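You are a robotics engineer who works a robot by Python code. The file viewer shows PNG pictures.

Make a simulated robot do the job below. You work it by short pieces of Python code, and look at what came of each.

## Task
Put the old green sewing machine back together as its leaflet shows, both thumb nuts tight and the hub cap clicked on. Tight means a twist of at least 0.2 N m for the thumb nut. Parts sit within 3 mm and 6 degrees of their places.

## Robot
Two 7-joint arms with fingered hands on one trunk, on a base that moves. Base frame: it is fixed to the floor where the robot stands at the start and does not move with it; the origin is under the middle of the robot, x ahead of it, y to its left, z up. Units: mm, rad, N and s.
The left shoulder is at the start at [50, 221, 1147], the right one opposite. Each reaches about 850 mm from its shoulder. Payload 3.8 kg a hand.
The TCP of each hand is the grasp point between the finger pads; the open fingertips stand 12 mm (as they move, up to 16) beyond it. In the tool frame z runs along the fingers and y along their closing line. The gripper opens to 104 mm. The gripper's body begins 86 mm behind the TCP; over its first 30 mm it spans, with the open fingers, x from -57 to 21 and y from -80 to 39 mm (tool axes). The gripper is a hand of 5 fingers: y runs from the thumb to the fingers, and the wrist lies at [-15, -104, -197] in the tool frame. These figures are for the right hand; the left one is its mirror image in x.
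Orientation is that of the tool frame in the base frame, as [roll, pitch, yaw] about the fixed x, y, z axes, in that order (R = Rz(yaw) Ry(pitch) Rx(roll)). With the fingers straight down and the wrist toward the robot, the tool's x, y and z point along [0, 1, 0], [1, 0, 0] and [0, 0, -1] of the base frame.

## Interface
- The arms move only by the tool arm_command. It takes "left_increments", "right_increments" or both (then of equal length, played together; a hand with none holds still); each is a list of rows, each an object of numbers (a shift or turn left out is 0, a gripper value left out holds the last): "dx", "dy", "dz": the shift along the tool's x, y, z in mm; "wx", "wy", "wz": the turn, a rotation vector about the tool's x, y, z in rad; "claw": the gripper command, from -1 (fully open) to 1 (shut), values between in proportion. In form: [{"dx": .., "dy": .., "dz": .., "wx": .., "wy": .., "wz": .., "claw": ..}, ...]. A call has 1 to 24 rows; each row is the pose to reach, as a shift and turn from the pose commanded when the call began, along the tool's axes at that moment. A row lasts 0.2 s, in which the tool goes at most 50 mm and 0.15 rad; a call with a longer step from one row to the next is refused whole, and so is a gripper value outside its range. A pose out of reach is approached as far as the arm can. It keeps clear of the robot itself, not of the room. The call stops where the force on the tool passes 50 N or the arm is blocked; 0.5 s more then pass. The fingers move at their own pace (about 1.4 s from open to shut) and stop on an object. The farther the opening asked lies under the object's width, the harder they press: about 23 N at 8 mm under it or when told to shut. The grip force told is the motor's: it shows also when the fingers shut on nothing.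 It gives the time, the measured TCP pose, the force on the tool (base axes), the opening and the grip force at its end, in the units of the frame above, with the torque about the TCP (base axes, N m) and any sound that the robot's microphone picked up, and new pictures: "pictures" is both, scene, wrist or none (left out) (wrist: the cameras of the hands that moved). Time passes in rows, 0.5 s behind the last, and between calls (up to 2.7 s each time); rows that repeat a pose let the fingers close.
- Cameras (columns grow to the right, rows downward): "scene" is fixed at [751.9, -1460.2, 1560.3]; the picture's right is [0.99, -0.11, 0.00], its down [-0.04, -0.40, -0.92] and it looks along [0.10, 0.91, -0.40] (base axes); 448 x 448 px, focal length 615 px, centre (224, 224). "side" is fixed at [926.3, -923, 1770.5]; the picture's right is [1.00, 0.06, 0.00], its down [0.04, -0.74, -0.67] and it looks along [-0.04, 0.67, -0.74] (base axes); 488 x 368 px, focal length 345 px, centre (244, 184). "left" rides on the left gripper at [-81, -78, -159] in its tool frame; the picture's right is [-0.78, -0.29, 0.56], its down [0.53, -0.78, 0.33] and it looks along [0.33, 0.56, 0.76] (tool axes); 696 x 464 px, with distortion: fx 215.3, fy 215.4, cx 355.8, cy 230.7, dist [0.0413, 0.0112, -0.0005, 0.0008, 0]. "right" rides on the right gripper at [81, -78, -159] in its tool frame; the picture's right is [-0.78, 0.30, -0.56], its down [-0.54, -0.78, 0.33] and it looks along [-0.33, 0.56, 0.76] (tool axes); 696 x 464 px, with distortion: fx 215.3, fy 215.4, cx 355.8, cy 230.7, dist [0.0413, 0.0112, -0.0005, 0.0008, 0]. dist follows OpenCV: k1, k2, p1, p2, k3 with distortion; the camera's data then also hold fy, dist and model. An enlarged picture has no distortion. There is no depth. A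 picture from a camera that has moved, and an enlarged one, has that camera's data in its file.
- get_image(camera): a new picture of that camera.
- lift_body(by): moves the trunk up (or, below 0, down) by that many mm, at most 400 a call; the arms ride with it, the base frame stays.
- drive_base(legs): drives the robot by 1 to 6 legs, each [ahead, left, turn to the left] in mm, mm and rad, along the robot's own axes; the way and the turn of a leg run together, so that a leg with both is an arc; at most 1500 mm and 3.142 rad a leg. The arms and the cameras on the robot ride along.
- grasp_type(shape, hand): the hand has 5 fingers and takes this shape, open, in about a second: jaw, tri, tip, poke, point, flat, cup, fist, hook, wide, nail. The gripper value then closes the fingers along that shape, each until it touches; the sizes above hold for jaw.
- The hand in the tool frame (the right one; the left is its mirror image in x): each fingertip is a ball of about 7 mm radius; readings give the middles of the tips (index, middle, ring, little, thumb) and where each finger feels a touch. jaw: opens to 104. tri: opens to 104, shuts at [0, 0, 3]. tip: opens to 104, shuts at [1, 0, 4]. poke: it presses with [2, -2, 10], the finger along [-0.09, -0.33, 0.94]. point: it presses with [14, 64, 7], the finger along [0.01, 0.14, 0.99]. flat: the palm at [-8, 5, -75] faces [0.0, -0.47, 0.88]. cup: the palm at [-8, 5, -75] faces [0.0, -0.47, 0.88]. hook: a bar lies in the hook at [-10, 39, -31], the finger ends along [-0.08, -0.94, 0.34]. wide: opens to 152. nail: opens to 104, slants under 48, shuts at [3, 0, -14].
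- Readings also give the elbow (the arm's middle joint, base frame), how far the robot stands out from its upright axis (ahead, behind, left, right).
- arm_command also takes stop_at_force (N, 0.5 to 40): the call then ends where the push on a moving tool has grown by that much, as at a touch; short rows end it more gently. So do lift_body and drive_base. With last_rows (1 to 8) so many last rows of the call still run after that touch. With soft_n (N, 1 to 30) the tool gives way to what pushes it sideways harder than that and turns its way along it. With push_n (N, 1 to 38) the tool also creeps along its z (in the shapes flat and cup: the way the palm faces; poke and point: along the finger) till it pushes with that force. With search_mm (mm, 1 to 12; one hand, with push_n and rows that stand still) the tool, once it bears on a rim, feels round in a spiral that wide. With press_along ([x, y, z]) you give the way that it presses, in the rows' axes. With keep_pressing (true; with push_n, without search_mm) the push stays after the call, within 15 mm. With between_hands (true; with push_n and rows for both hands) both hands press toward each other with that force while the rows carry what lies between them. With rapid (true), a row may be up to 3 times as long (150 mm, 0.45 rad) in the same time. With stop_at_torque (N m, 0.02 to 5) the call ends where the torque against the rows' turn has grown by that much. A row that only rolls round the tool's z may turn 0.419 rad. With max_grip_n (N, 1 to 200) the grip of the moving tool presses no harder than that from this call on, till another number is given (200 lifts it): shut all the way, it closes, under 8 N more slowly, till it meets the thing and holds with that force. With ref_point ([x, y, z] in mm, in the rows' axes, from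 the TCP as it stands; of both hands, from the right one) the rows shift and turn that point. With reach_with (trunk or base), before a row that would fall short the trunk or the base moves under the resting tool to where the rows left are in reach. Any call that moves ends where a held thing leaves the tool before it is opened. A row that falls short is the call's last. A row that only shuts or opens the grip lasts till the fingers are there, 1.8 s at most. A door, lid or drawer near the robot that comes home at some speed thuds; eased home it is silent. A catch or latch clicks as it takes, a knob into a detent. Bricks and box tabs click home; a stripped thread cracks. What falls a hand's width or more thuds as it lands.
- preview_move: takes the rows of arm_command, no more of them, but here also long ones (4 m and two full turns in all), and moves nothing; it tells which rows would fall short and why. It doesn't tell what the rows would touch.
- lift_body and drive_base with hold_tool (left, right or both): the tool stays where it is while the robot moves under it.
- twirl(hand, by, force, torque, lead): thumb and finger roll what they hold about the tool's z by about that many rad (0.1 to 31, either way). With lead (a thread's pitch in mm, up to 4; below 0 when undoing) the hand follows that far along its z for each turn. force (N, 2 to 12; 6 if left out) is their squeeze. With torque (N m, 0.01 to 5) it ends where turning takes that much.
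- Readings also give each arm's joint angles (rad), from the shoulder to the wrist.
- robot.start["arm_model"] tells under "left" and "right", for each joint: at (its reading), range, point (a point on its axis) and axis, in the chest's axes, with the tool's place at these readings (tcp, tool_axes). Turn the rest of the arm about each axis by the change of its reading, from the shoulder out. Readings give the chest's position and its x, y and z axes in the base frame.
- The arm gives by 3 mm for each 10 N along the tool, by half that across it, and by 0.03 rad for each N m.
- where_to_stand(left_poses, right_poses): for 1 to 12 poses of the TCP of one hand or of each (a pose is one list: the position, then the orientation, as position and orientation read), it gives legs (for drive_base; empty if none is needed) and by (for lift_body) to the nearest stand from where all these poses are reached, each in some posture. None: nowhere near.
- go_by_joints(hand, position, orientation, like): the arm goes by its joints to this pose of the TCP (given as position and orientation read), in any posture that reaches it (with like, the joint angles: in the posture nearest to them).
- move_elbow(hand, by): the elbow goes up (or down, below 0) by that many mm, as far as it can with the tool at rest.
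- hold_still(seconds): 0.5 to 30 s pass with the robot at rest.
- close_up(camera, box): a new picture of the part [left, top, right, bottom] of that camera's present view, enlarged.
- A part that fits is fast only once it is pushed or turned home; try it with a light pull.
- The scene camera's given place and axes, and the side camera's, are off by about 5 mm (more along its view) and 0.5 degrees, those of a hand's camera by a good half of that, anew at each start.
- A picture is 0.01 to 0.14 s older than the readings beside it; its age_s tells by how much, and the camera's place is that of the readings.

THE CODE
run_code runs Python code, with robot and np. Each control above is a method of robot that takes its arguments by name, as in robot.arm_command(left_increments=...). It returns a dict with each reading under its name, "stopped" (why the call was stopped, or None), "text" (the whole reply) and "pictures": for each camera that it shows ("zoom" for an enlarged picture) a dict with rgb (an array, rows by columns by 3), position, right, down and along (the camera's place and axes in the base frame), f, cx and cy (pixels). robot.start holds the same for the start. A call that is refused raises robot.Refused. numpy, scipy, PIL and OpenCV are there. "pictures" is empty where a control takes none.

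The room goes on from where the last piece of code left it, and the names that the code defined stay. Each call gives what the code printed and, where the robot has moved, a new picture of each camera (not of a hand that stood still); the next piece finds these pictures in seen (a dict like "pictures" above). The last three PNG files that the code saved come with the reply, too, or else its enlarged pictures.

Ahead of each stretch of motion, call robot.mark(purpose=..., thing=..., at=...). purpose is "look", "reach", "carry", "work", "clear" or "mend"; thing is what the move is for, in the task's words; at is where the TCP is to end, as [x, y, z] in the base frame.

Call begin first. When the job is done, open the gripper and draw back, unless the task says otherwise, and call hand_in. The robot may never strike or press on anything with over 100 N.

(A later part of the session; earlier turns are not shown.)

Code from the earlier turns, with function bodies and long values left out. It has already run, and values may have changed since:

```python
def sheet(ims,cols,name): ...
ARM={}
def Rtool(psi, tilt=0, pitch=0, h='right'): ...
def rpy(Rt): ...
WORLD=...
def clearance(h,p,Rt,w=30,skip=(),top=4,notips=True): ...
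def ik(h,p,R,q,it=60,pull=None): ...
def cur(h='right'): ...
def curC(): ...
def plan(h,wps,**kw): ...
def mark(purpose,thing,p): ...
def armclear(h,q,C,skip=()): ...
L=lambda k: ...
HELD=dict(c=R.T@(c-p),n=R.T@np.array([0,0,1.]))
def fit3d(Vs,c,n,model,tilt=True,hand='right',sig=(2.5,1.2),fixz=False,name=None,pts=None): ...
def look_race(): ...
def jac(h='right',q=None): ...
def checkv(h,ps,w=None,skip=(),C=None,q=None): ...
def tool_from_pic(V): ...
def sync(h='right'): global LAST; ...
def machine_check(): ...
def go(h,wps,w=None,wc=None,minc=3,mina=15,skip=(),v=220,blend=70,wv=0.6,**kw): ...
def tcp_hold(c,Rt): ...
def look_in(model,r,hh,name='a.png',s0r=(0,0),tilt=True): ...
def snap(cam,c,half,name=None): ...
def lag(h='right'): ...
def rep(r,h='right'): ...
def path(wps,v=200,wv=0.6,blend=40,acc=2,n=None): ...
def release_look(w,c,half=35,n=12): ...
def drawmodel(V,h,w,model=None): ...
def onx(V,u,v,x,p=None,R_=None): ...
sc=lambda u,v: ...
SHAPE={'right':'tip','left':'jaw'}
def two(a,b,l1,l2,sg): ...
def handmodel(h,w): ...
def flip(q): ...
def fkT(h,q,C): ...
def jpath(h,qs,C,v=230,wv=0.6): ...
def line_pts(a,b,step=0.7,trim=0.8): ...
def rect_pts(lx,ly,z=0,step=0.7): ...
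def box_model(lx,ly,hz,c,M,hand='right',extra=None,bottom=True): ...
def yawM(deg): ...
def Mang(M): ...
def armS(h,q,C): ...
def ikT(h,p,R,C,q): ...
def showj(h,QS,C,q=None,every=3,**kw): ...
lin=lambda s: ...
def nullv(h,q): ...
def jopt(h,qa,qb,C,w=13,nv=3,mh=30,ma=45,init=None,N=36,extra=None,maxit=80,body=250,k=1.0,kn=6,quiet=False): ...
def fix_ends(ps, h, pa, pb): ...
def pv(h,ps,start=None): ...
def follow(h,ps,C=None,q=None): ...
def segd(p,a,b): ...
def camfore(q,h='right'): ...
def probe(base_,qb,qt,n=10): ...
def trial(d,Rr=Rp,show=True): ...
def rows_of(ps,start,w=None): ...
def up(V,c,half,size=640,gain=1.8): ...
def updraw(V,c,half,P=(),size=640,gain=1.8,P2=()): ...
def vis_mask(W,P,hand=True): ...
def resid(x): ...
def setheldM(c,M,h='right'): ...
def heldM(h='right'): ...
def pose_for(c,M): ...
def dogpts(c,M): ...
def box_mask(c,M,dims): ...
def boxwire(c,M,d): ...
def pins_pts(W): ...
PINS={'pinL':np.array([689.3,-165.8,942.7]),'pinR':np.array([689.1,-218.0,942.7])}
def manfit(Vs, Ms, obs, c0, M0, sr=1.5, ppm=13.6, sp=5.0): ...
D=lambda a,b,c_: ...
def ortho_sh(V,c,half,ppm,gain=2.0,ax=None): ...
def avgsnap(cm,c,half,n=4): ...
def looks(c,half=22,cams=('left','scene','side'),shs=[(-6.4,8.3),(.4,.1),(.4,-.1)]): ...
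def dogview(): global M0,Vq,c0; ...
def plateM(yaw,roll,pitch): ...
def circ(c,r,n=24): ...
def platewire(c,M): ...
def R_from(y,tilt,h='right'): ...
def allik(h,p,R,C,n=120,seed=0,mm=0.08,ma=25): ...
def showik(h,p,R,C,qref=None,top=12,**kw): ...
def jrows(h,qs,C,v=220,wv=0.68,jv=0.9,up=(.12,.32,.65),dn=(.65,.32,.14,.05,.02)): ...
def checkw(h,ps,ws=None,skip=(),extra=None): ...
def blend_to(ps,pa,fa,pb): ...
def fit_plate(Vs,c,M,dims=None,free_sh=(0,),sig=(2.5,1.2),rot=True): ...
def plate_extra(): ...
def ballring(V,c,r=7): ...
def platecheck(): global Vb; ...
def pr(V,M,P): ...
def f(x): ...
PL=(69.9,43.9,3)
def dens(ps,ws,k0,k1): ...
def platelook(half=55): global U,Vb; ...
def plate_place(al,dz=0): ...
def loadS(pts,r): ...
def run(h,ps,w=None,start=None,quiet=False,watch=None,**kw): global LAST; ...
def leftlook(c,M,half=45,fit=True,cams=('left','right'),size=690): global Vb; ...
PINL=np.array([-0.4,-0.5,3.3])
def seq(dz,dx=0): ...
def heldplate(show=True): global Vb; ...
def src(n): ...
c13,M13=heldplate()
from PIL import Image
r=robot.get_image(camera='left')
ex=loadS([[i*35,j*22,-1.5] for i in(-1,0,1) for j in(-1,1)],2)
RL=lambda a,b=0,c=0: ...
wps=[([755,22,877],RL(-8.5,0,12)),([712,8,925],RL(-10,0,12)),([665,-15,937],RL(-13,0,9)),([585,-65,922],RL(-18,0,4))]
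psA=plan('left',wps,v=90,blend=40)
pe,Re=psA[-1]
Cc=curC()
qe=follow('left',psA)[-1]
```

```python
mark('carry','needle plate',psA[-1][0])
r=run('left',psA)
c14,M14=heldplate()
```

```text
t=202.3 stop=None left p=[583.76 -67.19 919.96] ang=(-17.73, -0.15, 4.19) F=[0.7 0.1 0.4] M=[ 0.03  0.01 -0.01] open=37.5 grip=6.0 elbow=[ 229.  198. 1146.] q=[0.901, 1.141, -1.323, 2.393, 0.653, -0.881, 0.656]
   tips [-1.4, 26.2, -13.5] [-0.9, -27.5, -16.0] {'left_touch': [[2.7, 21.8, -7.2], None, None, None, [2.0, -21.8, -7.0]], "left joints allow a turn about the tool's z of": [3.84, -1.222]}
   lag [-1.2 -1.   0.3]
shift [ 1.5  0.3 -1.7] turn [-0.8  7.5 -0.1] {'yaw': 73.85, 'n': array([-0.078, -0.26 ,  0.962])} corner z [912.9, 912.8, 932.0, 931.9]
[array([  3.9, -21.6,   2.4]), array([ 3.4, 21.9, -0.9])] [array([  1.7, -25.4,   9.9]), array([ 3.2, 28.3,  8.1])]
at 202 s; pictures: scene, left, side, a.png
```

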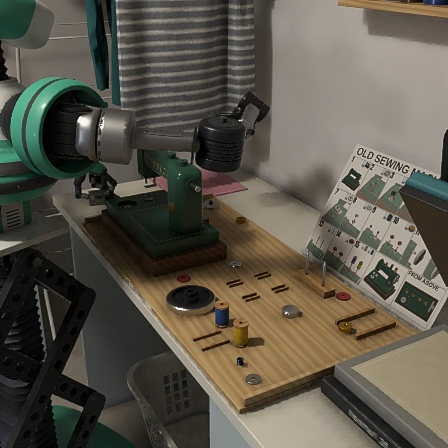

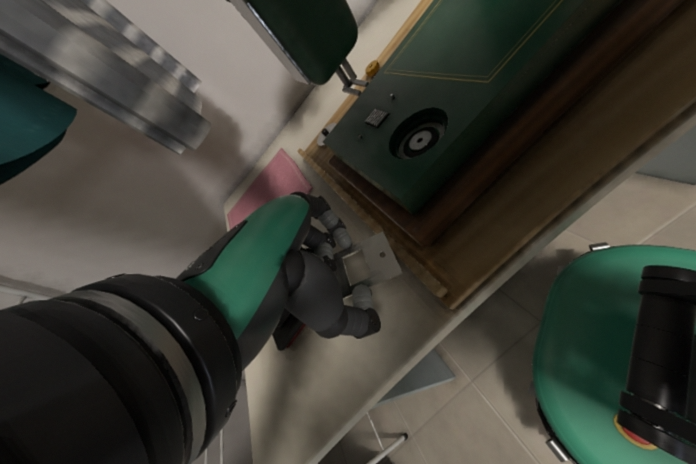

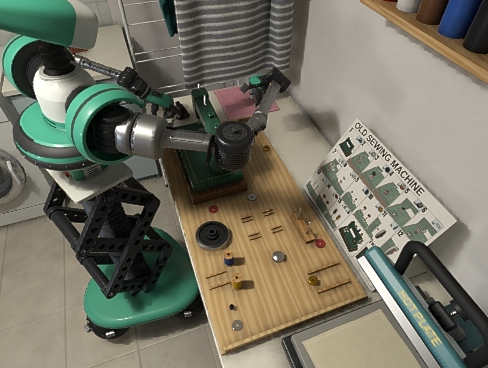

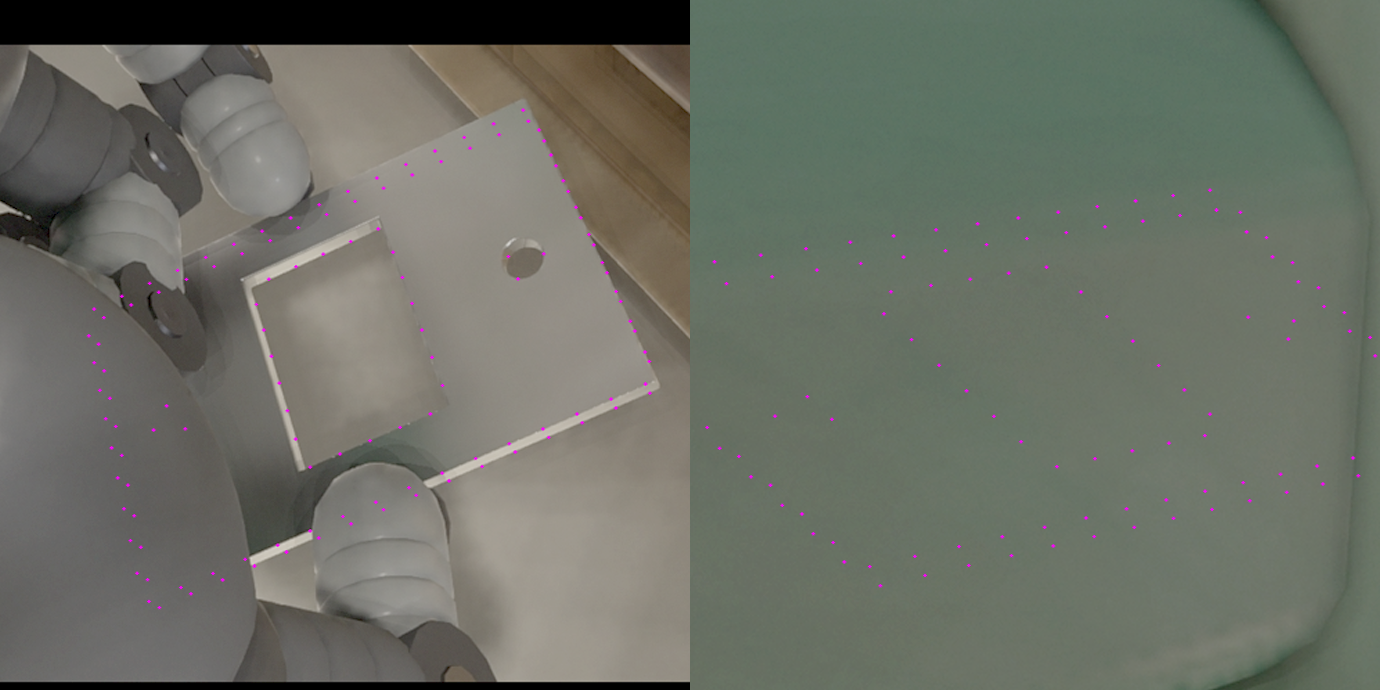

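```python
setheldM(c14,M14,'left')
tgt=np.array([594.5,-168.5,0])+np.array([np.cos(np.radians(70)),np.sin(np.radians(70)),0])*(3.7-2.4)
mark('carry','needle plate',[tgt[0],tgt[1],972])
r=robot.lift_body(by=100);LAST=r;rep(r,'left')
print(cur('right')[0],curC()[0])
if r['left_touch'][0] is not None and r['left_opening']>30:
    p0=cur('left')[0]
    psB=plan('left',[([tgt[0]-2,tgt[1]+15,995],RL(-20,0,2)),([tgt[0],tgt[1],972],RL(-20,0,2))],v=110,blend=30)
    hc=checkw('left',psB,extra=loadS([[i*35,j*22,-1.5] for i in(-1,0,1) for j in(-1,1)],2))
    if min(c[1] for c in hc)>8: r=run('left',psB)
cg,Mg=heldM('left');V=avgsnap('left',cg,70)
updraw(V,cg,65,P=platewire(cg,Mg)[::3],size=900,gain=2)[0].save('a.png') if hasattr(updraw(V,cg,65)[0],'save') else sheet([updraw(V,cg,65,P=platewire(cg,Mg)[::3],size=900,gain=2)[0]],1,'a.png')
```

```text
t=204.2 stop=None left p=[ 585.6   -67.51 1018.97] ang=(-17.74, -0.16, 4.15) F=[ 0.8  0.4 -0.4] M=[-0.02 -0.01  0.02] open=37.5 grip=5.6 elbow=[ 207.  174. 1203.] q=[0.538, 1.042, -0.981, 2.335, 0.689, -0.965, 0.471]
   tips [-1.4, 26.2, -13.5] [-0.9, -27.5, -16.0] {'left_touch': [[3.3, 22.0, -8.3], None, None, None, [1.8, -22.4, -7.7]]}
   lag [-3.1 -0.6  1.2]
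[ 889.27383953 -215.99390807 1140.1       ] [ 271.76791403 -305.03621245 1342.3       ]
10 rows; hand [26, 32, 35, 27, 21, 19, 18, 18, 18, 18] ('index/head', 18.0) arm (143, 'towel') ikerr 0.0 margin 0.19 end [ 0.52  0.69 -1.16  2.21  0.41 -1.13  0.55]
  steps 19 0.011 every row is in reach
t=206.4 stop=None left p=[ 593.55 -167.68  973.2 ] ang=(-20.26, 0.07, 1.94) F=[-0.4  1.1 -0.5] M=[-0.01 -0.01 -0.02] open=37.5 grip=5.9 elbow=[ 262.  116. 1137.] q=[0.508, 0.695, -1.152, 2.229, 0.4, -1.134, 0.55]
   tips [-1.4, 26.2, -13.5] [-0.9, -27.5, -16.0] {'left_touch': [[2.6, 22.3, -7.8], None, None, None, [2.8, -22.4, -6.5]], "left joints allow a turn about the tool's z of": [3.84, -1.571]}
   lag [-2.  -0.4 -0.2]
at 206 s; pictures: scene, right, left, side, a.png
```

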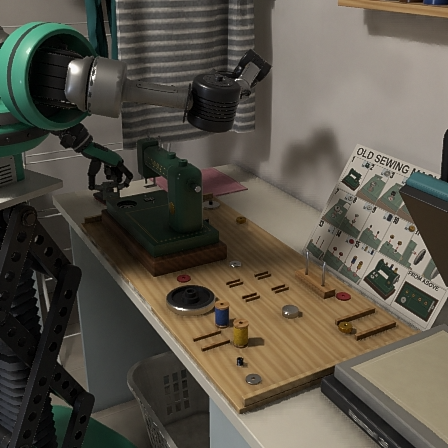

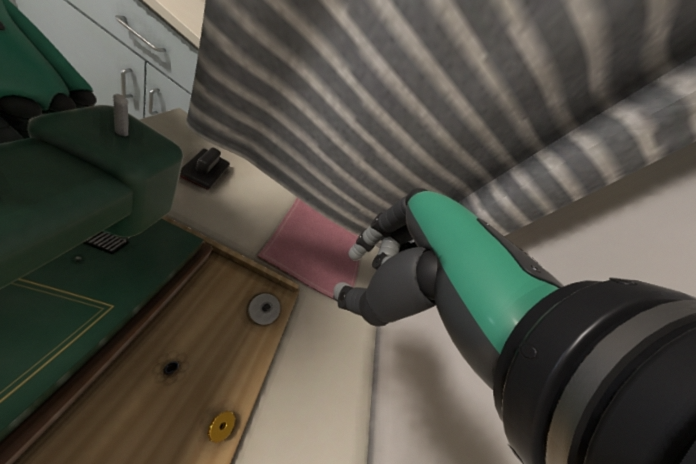

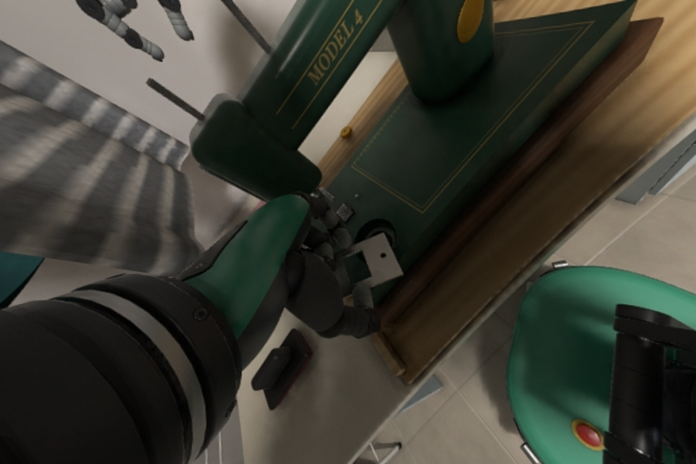

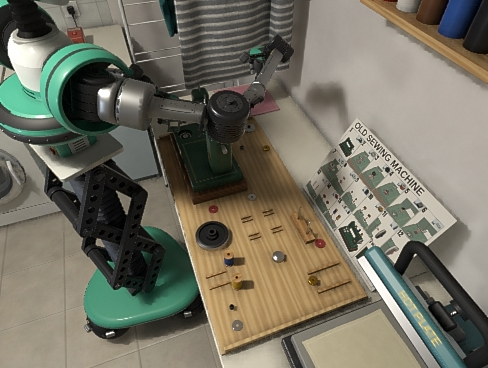

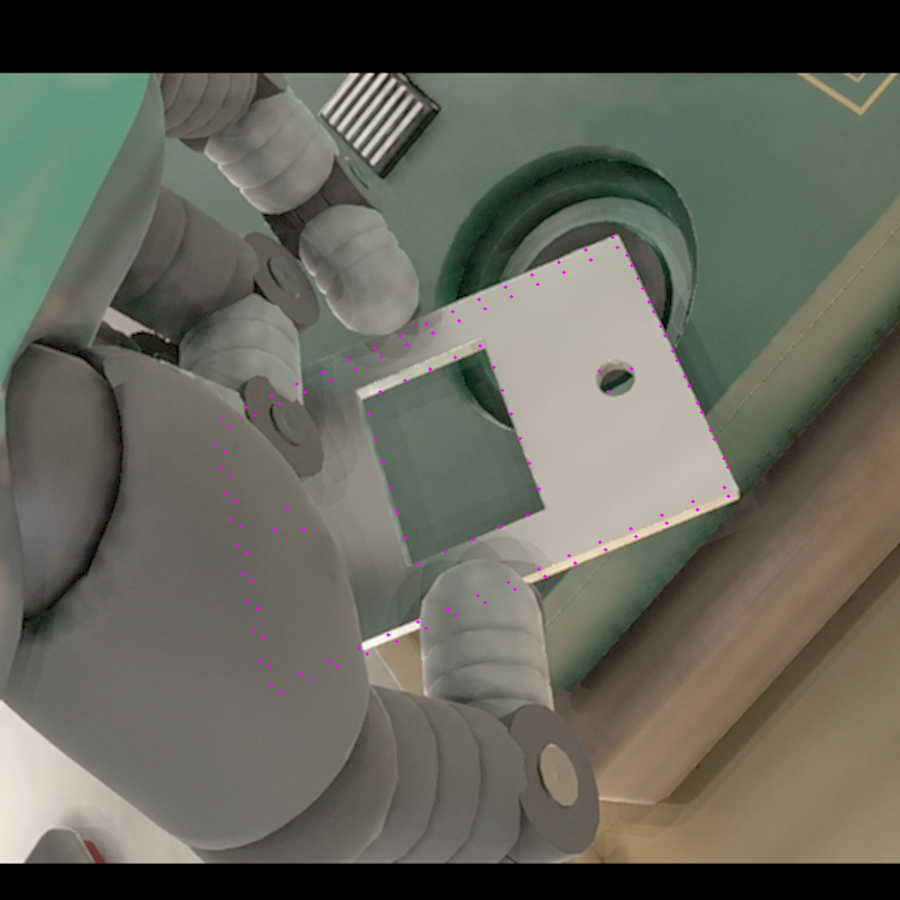

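```python
wl=L('well')
edge=np.array([[586,y,942.7] for y in np.arange(-260,-137,4.)]+[[x,-138,942.7] for x in np.arange(586,700,4.)])
wc=circ(wl,26.8,48)[0]
ct=np.array([594.5,-168.5,945.7]);Mt=yawM(70)
im=updraw(V,[600,-180,945],70,P=np.r_[edge,wc],P2=platewire(ct,Mt)[::2],size=1000,gain=2.2)[0]
sheet([im],1,'a.png')
print(cg,Mang(Mg))
```

```text
[ 593.13061873 -168.55572534  978.53093744] {'yaw': 70.69, 'n': array([-0.055, -0.273,  0.96 ])}
at 206 s; pictures: a.png
```

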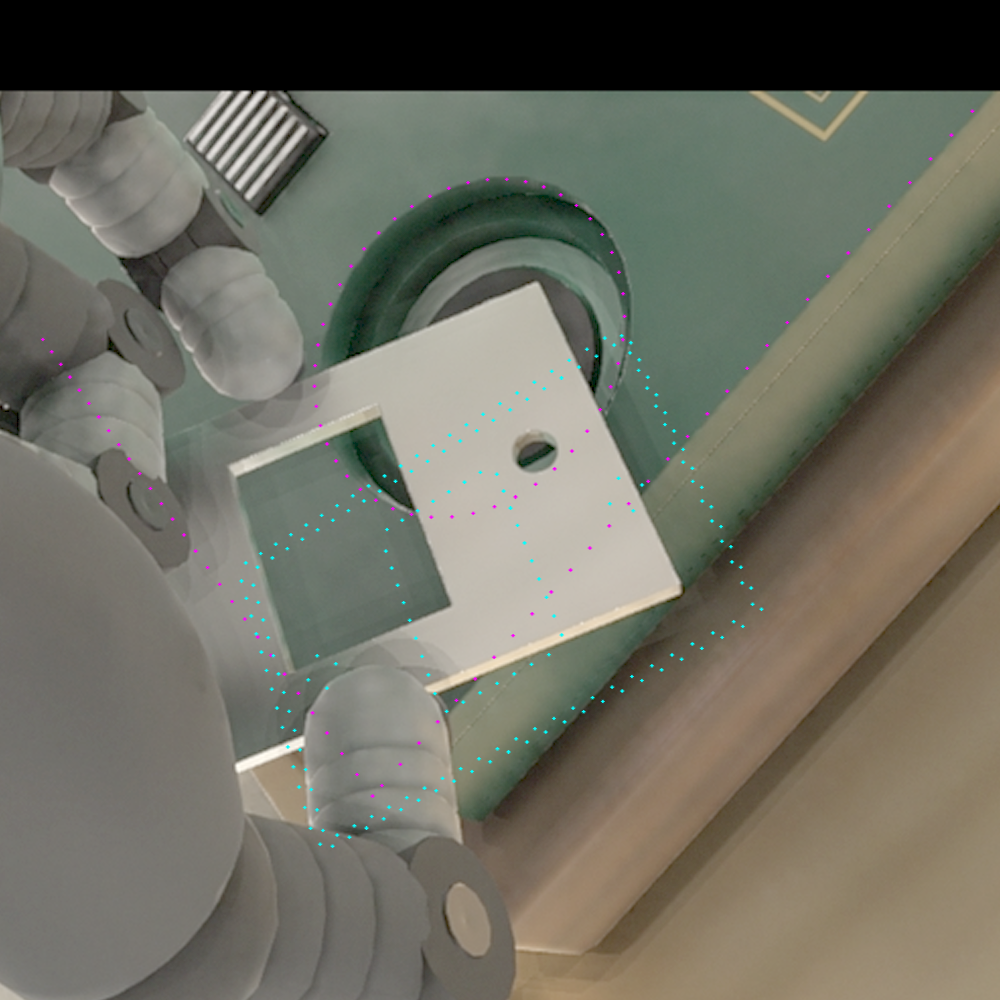

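```python
Cc=curC();print(Cc[0],PINL)
def ikl(p,R,q0,C=None):
    C=Cc if C is None else C
    return ik('left',C[1].T@(np.array(p,float)-C[0]),C[1].T@R,np.array(q0,float))
lim=ARM['left']['lim']
SHAPE['left']='tip'
for yaw,cc in((70,(594.5,-168.5)),(62,(594.5,-161)),(56,(594.5,-157)),(48,(595.5,-152))):
    u=np.array([np.cos(np.radians(yaw)),np.sin(np.radians(yaw)),0]);f=np.array([-u[1],u[0],0])
    pp=np.array([cc[0],cc[1],944.2])+4*f
    for tilt in(-45,-51):
        R=RL(yaw,tilt);p=pp-R@PINL
        q,ok=ikl(p,R,[0.12,0.53,-1.35,2.11,-0.85,-1.47,2.63])
        print(yaw,tilt,ok,q.round(2),np.minimum(q-lim[:,0],lim[:,1]-q).min().round(2),clearance('left',p,R,80,top=3),armclear('left',q,Cc,()),(pp-39*u).round(1),(pp+39*u).round(1))
SHAPE['left']='nail'
```

```text
[ 271.72807144 -305.1279325  1342.2       ] [-0.4 -0.5  3.3]
70 -45 True [ 0.17  0.54 -1.31  2.13 -0.67 -1.47  2.44] 0.39 [('tips/wood', 18.2), ('index/bed', 18.9), ('middle/bed', 21.4)] (186, 'bed') [ 577.4 -203.8  944.2] [ 604.1 -130.5  944.2]
70 -51 True [ 0.15  0.57 -1.34  2.11 -0.77 -1.39  2.58] 0.41 [('tips/wood', 18.3), ('index/bed', 18.7), ('middle/bed', 20.2)] (186, 'bed') [ 577.4 -203.8  944.2] [ 604.1 -130.5  944.2]
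62 -45 True [ 0.21  0.65 -1.32  2.18 -0.59 -1.32  2.41] 0.34 [('tips/wood', 18.6), ('middle/bed', 22.3), ('index/bed', 24.6)] (189, 'bed') [ 572.7 -193.6  944.2] [ 609.3 -124.7  944.2]
62 -51 True [ 0.2   0.69 -1.34  2.15 -0.7  -1.24  2.55] 0.36 [('tips/wood', 18.6), ('middle/bed', 21.2), ('index/bed', 24.6)] (189, 'ledgeL') [ 572.7 -193.6  944.2] [ 609.3 -124.7  944.2]
56 -45 True [ 0.25  0.74 -1.32  2.2  -0.53 -1.2   2.38] 0.31 [('tips/wood', 19.5), ('middle/bed', 23.4), ('index/bed', 26.9)] (190, 'bed') [ 569.4 -187.1  944.2] [ 613.  -122.4  944.2]
56 -51 True [ 0.24  0.77 -1.35  2.18 -0.65 -1.11  2.54] 0.34 [('tips/wood', 19.4), ('middle/bed', 22.3), ('index/bed', 27.1)] (184, 'ledgeL') [ 569.4 -187.1  944.2] [ 613.  -122.4  944.2]
48 -45 True [ 0.31  0.83 -1.33  2.21 -0.45 -1.03  2.34] 0.3 [('tips/wood', 20.2), ('middle/bed', 25.0), ('index/bed', 28.9)] (188, 'ledgeL') [ 566.4 -178.3  944.2] [ 618.6 -120.3  944.2]
48 -51 True [ 0.3   0.86 -1.35  2.18 -0.58 -0.93  2.51] 0.33 [('tips/wood', 20.2), ('middle/bed', 24.1), ('index/bed', 29.3)] (179, 'ledgeL') [ 566.4 -178.3  944.2] [ 618.6 -120.3  944.2]
at 206 s; pictures: none, as the robot has not moved
```

```python
yaw=58;u=np.array([np.cos(np.radians(yaw)),np.sin(np.radians(yaw)),0])
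cc=np.array([595.5,-158,0]);pt=cc+1.2*u
psC=plan('left',[([pt[0],pt[1],957],RL(-33,0,0.3))],v=60,wv=0.3)
hc=checkw('left',psC,extra=loadS([[i*35,j*22,-1.5] for i in(-1,0,1) for j in(-1,1)],2))
print(clearance('left',np.array([pt[0],pt[1],938]),RL(-33),38))
mark('carry','needle plate',[pt[0],pt[1],939])
r=run('left',psC)
p,R=cur('left')
ps=[(np.array([pt[0],pt[1],z]),RL(-33,0,0.3)) for z in(953,949,945.5,943,941,939.5,938.5,937.5)]
r=run('left',ps,stop_at_force=2.5)
c0=np.array([cc[0],cc[1],945.7]);V=avgsnap('left',c0,70)
sheet([updraw(V,c0,60,P=np.r_[edge,wc],P2=platewire(c0,yawM(yaw))[::2],size=1000,gain=2.2)[0]],1,'a.png')
```

```text
7 rows; hand [19, 16, 12, 8, 6, 5, 5] ('load/bed', 5.1) arm (119, 'towel') ikerr 0.0 margin 0.31 end [ 0.6   0.74 -1.19  2.12  0.66 -1.    0.25]
  steps 5 0.052 every row is in reach
[('index/bed', 9.1), ('middle/bed', 22.3), ('ring/bed', 26.3), ('ring/head', 26.3)]
t=208.1 stop=None left p=[ 597.61 -155.28  956.86] ang=(-32.96, 0.07, 0.11) F=[ 0.6 -0.5  0. ] M=[ 0.01 -0.01  0.01] open=37.5 grip=6.0 elbow=[ 268.  131. 1154.] q=[0.592, 0.737, -1.182, 2.131, 0.656, -1.004, 0.257]
   tips [-1.4, 26.2, -13.5] [-0.9, -27.5, -16.0] {'left_touch': [[2.3, 22.0, -7.9], None, None, None, [1.6, -21.6, -7.0]], "left joints allow a turn about the tool's z of": [3.491, -1.745]}
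   lag [-3.3 -1.7 -0.2]
t=210.2 stop=None left p=[ 596.24 -158.83  937.18] ang=(-32.93, -0.08, 0.2) F=[-0.1 -0.4 -0.1] M=[-0.03  0.06 -0.04] open=37.3 grip=6.1 elbow=[ 265.  130. 1146.] q=[0.562, 0.728, -1.199, 2.096, 0.62, -0.963, 0.251]
   tips [-1.4, 26.2, -13.5] [-0.9, -27.5, -16.0] {'left_touch': [[2.6, 21.5, -7.9], None, None, None, [2.0, -21.6, -6.8]], "left joints allow a turn about the tool's z of": [3.491, -1.92]}
   lag [-3.4 -0.1  0.5]
at 210 s; pictures: scene, left, side, a.png
```

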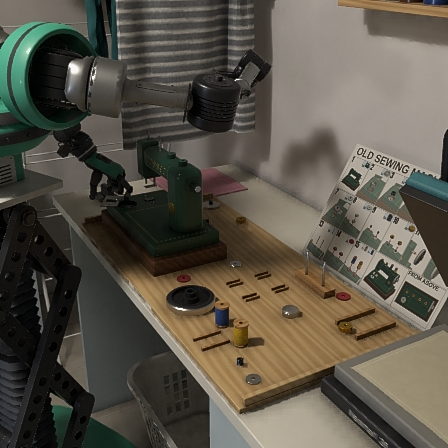

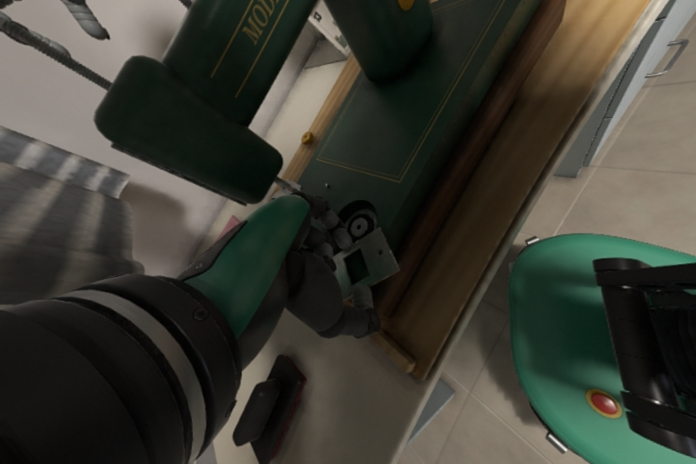

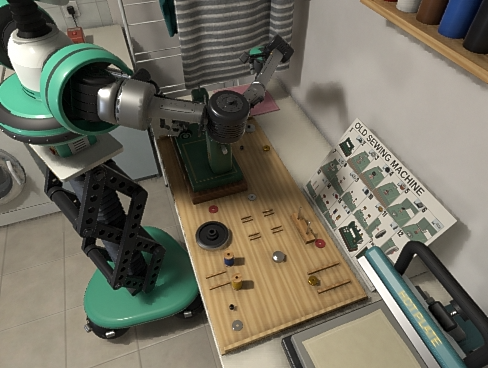

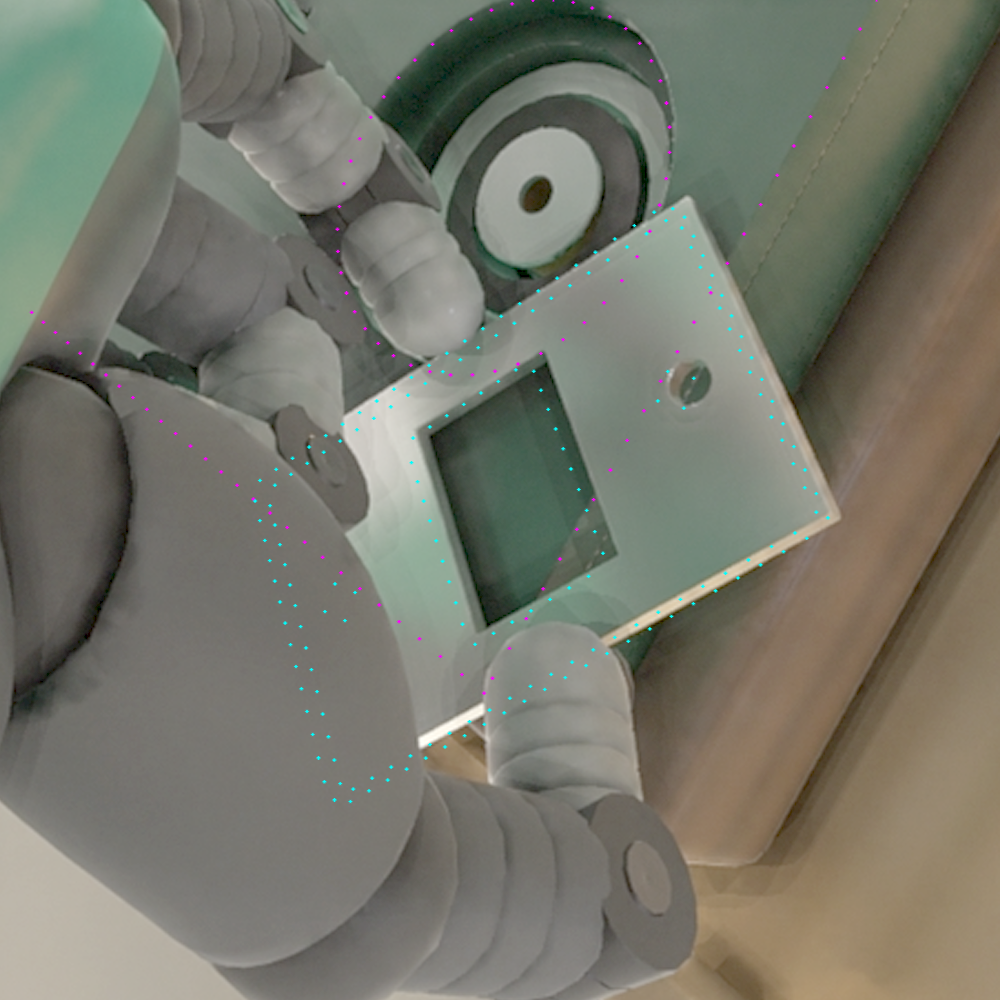

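```python
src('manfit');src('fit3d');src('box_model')
c1=c0+np.array([0,-2.5,0]);M1=yawM(58)
c15,M15,_=fit3d([V],c1,M1,None,sig=(4,2.5,1.6,1.1),pts=box_model(*PL,c1,M1,hand='left',extra=plate_extra()))
print(c15,Mang(M15),[round(float((c15+np.array([i*35,j*22,-3])@M15)[2]),1) for i in(-1,1) for j in(-1,1)])
sheet([updraw(V,c0,60,P=np.r_[edge,wc],P2=platewire(c15,M15)[::2],size=1000,gain=2.2)[0]],1,'a.png')
```

```text
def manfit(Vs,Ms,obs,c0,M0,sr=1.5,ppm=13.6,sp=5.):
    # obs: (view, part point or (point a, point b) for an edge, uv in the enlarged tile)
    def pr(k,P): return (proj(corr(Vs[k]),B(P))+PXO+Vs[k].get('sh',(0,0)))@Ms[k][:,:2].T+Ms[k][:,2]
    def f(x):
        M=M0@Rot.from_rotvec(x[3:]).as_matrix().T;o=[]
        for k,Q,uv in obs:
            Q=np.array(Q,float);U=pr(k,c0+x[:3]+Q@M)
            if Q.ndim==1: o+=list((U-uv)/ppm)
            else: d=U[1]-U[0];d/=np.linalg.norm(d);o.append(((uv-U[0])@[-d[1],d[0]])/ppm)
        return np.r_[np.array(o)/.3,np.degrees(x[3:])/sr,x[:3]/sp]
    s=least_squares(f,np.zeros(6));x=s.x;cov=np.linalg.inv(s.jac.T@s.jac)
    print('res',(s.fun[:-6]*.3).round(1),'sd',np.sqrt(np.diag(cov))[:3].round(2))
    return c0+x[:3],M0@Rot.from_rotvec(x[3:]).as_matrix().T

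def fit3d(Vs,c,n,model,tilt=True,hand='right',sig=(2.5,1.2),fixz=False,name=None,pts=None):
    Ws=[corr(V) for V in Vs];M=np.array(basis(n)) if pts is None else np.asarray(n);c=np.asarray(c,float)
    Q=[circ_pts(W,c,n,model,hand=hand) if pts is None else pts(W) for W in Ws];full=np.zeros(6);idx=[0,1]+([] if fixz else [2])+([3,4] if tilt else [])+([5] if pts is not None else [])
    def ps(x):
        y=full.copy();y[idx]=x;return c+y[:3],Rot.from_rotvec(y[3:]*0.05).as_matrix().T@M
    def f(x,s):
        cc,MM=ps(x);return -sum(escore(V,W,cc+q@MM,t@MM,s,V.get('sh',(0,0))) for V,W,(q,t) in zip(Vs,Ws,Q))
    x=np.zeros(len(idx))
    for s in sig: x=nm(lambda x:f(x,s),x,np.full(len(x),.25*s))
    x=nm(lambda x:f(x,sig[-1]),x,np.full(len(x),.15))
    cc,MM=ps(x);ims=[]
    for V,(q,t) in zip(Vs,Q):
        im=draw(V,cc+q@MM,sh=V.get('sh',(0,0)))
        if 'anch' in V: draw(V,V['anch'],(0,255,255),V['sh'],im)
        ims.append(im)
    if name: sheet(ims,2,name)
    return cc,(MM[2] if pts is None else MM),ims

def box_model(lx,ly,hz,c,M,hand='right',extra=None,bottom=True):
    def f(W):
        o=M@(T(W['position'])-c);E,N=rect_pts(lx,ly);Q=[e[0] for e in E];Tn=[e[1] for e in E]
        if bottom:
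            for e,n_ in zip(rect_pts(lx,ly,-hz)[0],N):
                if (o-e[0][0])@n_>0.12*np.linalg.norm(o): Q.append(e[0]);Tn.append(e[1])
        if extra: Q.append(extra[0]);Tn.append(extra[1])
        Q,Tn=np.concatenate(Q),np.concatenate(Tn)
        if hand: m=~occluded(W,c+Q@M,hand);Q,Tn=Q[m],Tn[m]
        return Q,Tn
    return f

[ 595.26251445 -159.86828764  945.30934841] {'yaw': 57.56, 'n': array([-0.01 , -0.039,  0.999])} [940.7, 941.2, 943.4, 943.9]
at 210 s; pictures: a.png
```

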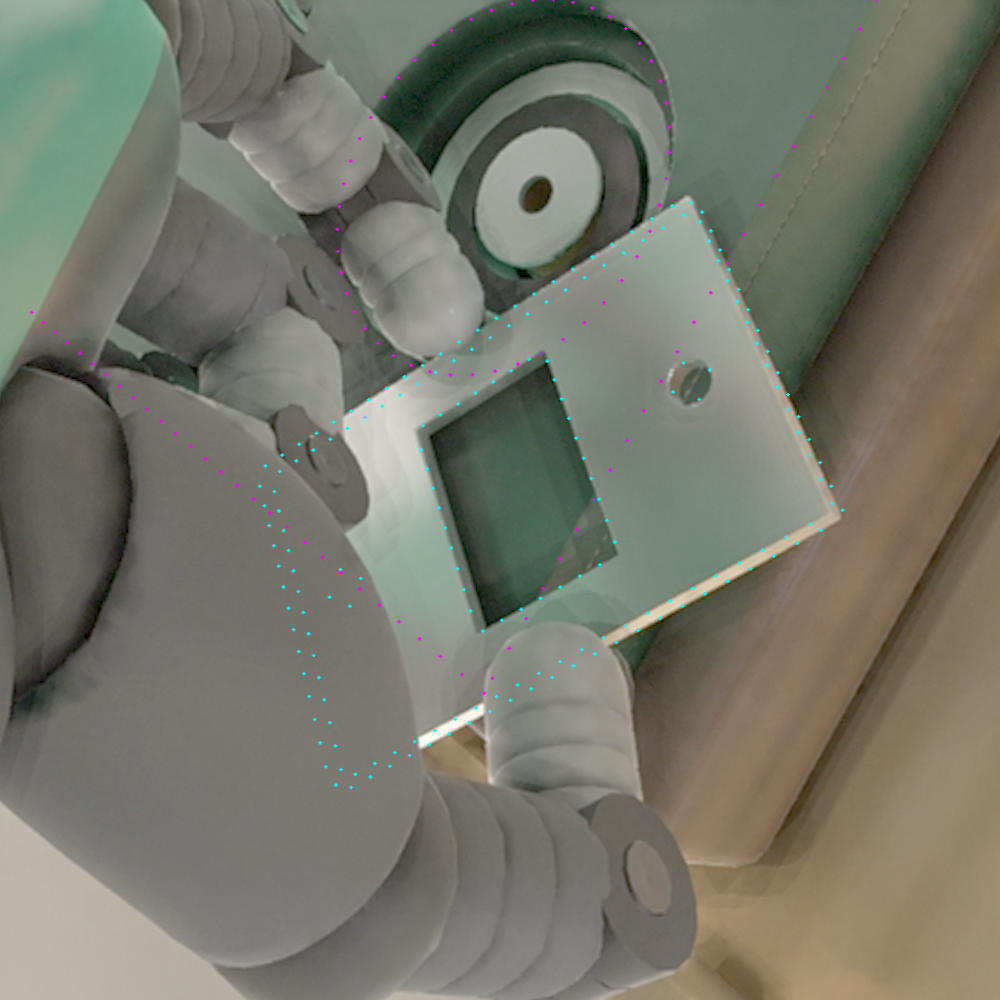

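```python
cP=np.array([595.3,-159.9,945.7]);MP=yawM(57.6)
p,R=cur('left')
def gpose(c,yaw,tilt,front=4,dz=0):
    u=np.array([np.cos(np.radians(yaw)),np.sin(np.radians(yaw)),0]);f=np.array([-u[1],u[0],0])
    R=RL(yaw,tilt);return np.array([c[0],c[1],c[2]-1.5+dz])+front*f-R@PINL,R
ph,Rh=gpose(cP,57.6,-51,4,30)
WORLD['plate']=([557,-202,942.7],[634,-118,945.7],0)
ps0=[(p,R)]*3
ps1=plan('left',[(p+[0,0,22],R),(p+[-12,3,45],RL(0,-15)),(ph,Rh)],v=150,blend=20,wv=0.68)
ws=[47]*3+[47]*3+[84]*(len(ps1)-3)
hc=checkw('left',ps0+ps1,ws)
print(hc)
```

```text
22 rows; hand [0, 0, 0, 4, 16, 18, 11, 17, 21, 25, 26, 27, 24, 22, 20, 19, 19, 20, 20, 19, 19, 19] ('tips/plate', -0.8) arm (119, 'towel') ikerr 0.0 margin 0.19 end [-0.37  0.45 -0.75  2.26 -0.68 -0.88  1.98]
  steps 13 0.132 every row is in reach
[('tips/plate', -0.8), ('tips/plate', -0.8), ('tips/plate', -0.8), ('tips/plate', 4.2), ('tips/plate', 16.9), ('index/head', 18.3), ('tips/plate', 11.4), ('tips/plate', 17.3), ('tips/plate', 21.9), ('tips/plate', 25.4), ('tips/plate', 26.6), ('tips/plate', 27.2), ('tips/plate', 24.8), ('tips/plate', 22.6), ('tips/plate', 20.7), ('tips/plate', 19.5), ('tips/plate', 19.3), ('tips/plate', 20.0), ('little/plate', 20.5), ('little/plate', 19.6), ('little/plate', 19.3), ('little/plate', 19.2)]
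at 210 s; pictures: scene, side
```

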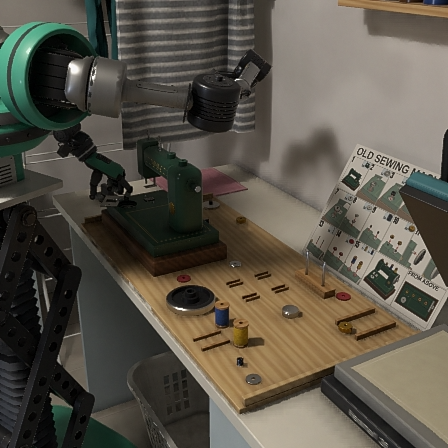

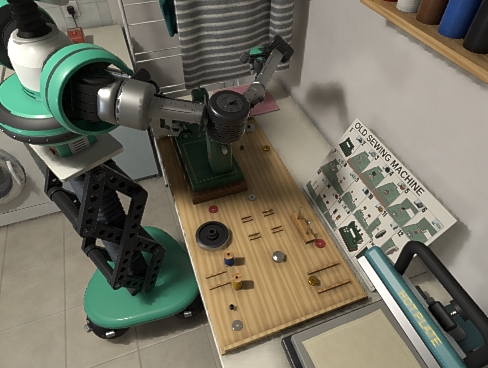

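```python
mark('clear','needle plate',p+[0,0,22])
r=run('left',ps0,w=47)
if all(t is None for t in r['left_touch']):
    mark('reach','needle plate',ph)
    ps1=plan('left',[(cur('left')[0]+[0,0,22],R),(p+[-12,3,45],RL(0,-15)),(ph,Rh)],v=150,blend=20,wv=0.68)
    r=run('left',ps1,w=[47]*3+[84]*(len(ps1)-3))
V=avgsnap('left',cP,70)
sheet([updraw(V,cP,60,P=np.r_[edge,wc],P2=platewire(cP,MP)[::2],size=1000,gain=2.2)[0]],1,'a.png')
```

```text
t=211.8 stop=None left p=[ 596.44 -158.87  937.09] ang=(-32.93, -0.06, 0.2) F=[-0.4  0.9 -0.5] M=[-0.01  0.    0.02] open=47.2 grip=0.0 elbow=[ 265.  130. 1146.] q=[0.562, 0.728, -1.199, 2.094, 0.62, -0.963, 0.251]
   tips [-1.0, 31.3, -14.2] [0.2, -31.4, -15.3] {'left_mean force': [0.13, 0.01, 0.11], "left joints allow a turn about the tool's z of": [3.491, -1.92]}
   lag [-3.1 -0.1  1.1]
Traceback (most recent call last):
  File "code185", line 3, in <module>
    if all(t is None for t in r['left_touch']):
                              ~^^^^^^^^^^^^^^
KeyError: 'left_touch'
at 212 s; pictures: scene, left, side
```

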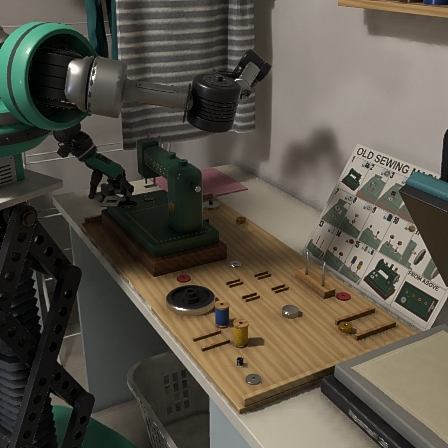

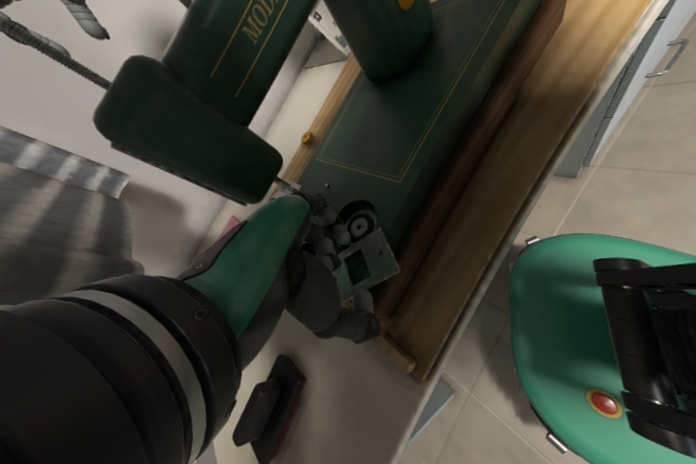

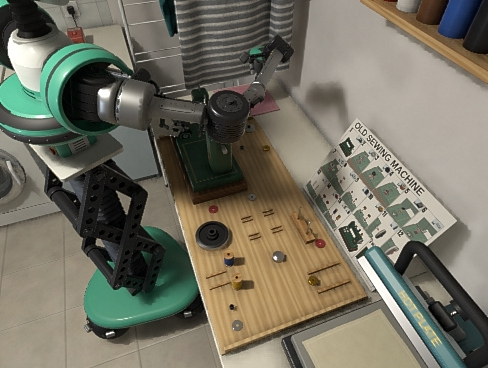

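```python
mark('reach','needle plate',ph)
ps1=plan('left',[(cur('left')[0]+[0,0,22],R),(p+[-12,3,45],RL(0,-15)),(ph,Rh)],v=150,blend=20,wv=0.68)
r=run('left',ps1,w=[47]*3+[90]*(len(ps1)-3))
V=avgsnap('left',cP,70)
sheet([updraw(V,cP,60,P=np.r_[edge,wc],P2=platewire(cP,MP)[::2],size=1000,gain=2.2)[0]],1,'a.png')
```

```text
t=215.7 stop=None left p=[ 586.77 -154.83  973.87] ang=(57.47, -51.39, 0.2) F=[-0.5 -1.   1.2] M=[ 0.01 -0.    0.01] open=91.5 grip=0.0 elbow=[  92.  -22. 1084.] q=[-0.394, 0.454, -0.749, 2.267, -0.703, -0.866, 1.993]
   tips [-0.3, 52.5, 4.2] [0.3, -53.0, 3.8] {"left joints allow a turn about the tool's z of": [3.316, -0.698]}
   lag [-0.6 -0.6  2.9]
at 216 s; pictures: scene, left, side, a.png
```

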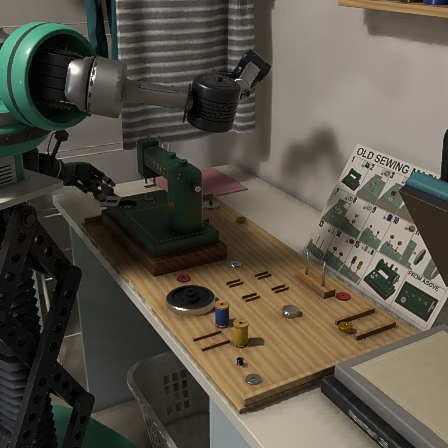

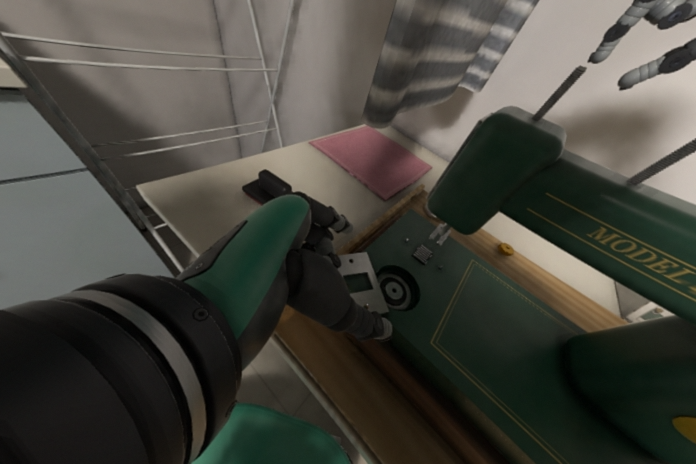

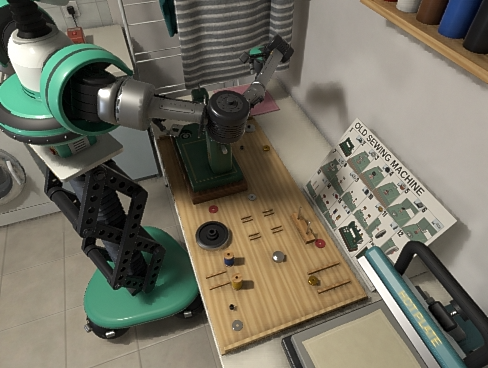

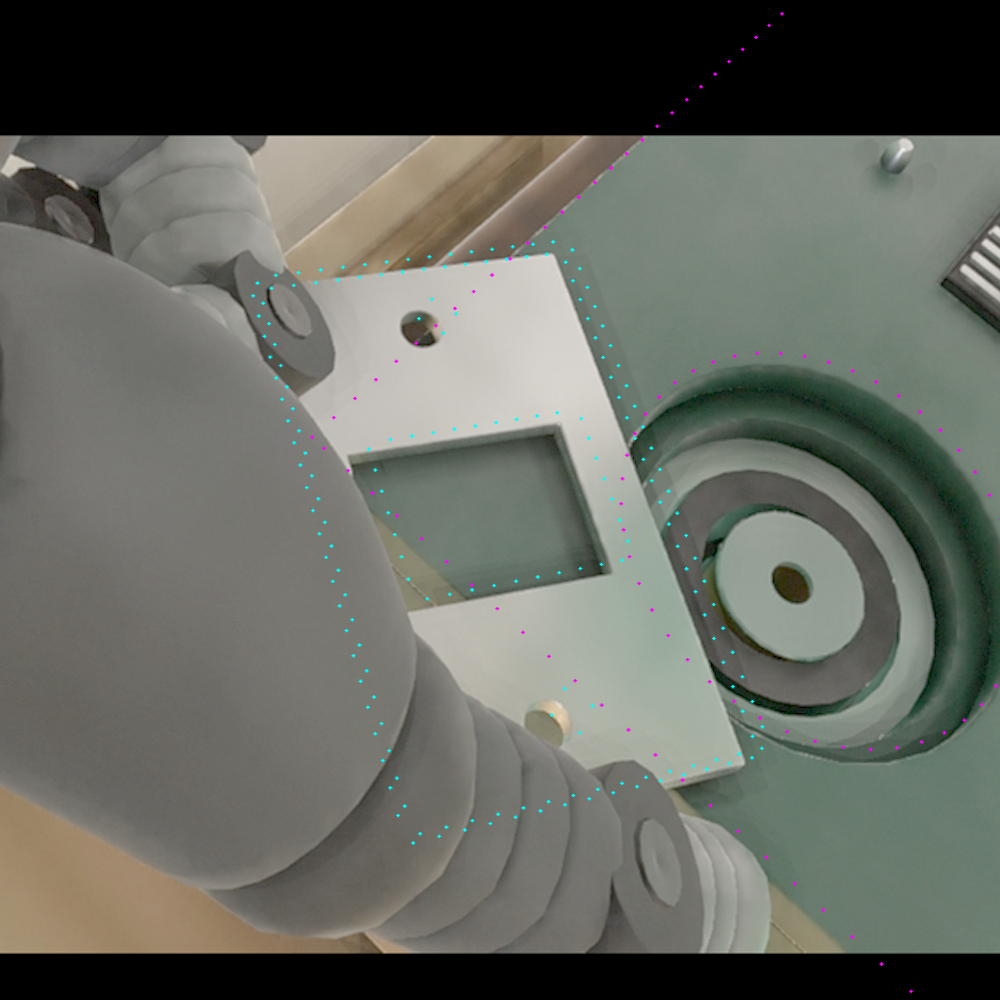

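```python
r=robot.grasp_type(shape='tip',hand='left');LAST=r;SHAPE['left']='tip';rep(r,'left')
V=avgsnap('left',cP,80)
c16,M16,_=fit3d([V],cP+[-2.5,0,0],MP,None,tilt=False,fixz=True,sig=(3,2,1.4,1.0),pts=box_model(*PL,cP+[-2.5,0,0],MP,hand='left',extra=plate_extra()))
print(c16,Mang(M16))
sheet([updraw(V,cP,65,P=np.r_[edge,wc],P2=platewire(c16,M16)[::2],size=1000,gain=2.2)[0]],1,'a.png')
pg,Rg=gpose(c16,57.6,-51,4,0)
HELD['c']=Rg.T@(c16-pg);HELD['M']=M16@Rg
print(HELD['c'])
for al in(8,11,14):
    cf,Mf=plate_place(al,0);Mf2=Mf.copy()
    print(al,cf.round(1),Mf.round(2))
print(PINS)
```

```text
t=216.6 stop=None left p=[ 586.75 -154.7   973.88] ang=(57.44, -51.35, 0.25) F=[1.4 0.3 0.8] M=[0.01 0.01 0.01] open=100.1 grip=0.0 elbow=[  92.  -22. 1084.] q=[-0.394, 0.454, -0.749, 2.267, -0.703, -0.866, 1.993]
   tips [-0.2, 54.8, 3.1] [0.2, -58.9, 1.5] {}
   lag [-0.4 -0.8  2.7]
[ 591.73031366 -159.28970937  945.7       ] {'yaw': 56.89, 'n': array([0., 0., 1.])}
[-4.08300051 -0.5         5.46460326]
8 [ 689.6 -191.9  948.7] [[ 0.   -1.    0.  ]
 [ 0.99  0.   -0.14]
 [ 0.14  0.    0.99]]
11 [ 689.8 -191.9  949.8] [[ 0.   -1.    0.  ]
 [ 0.98  0.   -0.19]
 [ 0.19  0.    0.98]]
14 [ 689.9 -191.9  950.9] [[ 0.   -1.    0.  ]
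 [ 0.97  0.   -0.24]
 [ 0.24  0.    0.97]]
{'pinL': array([ 689.3, -165.8,  942.7]), 'pinR': array([ 689.1, -218. ,  942.7])}
at 217 s; pictures: scene, left, side, a.png
```

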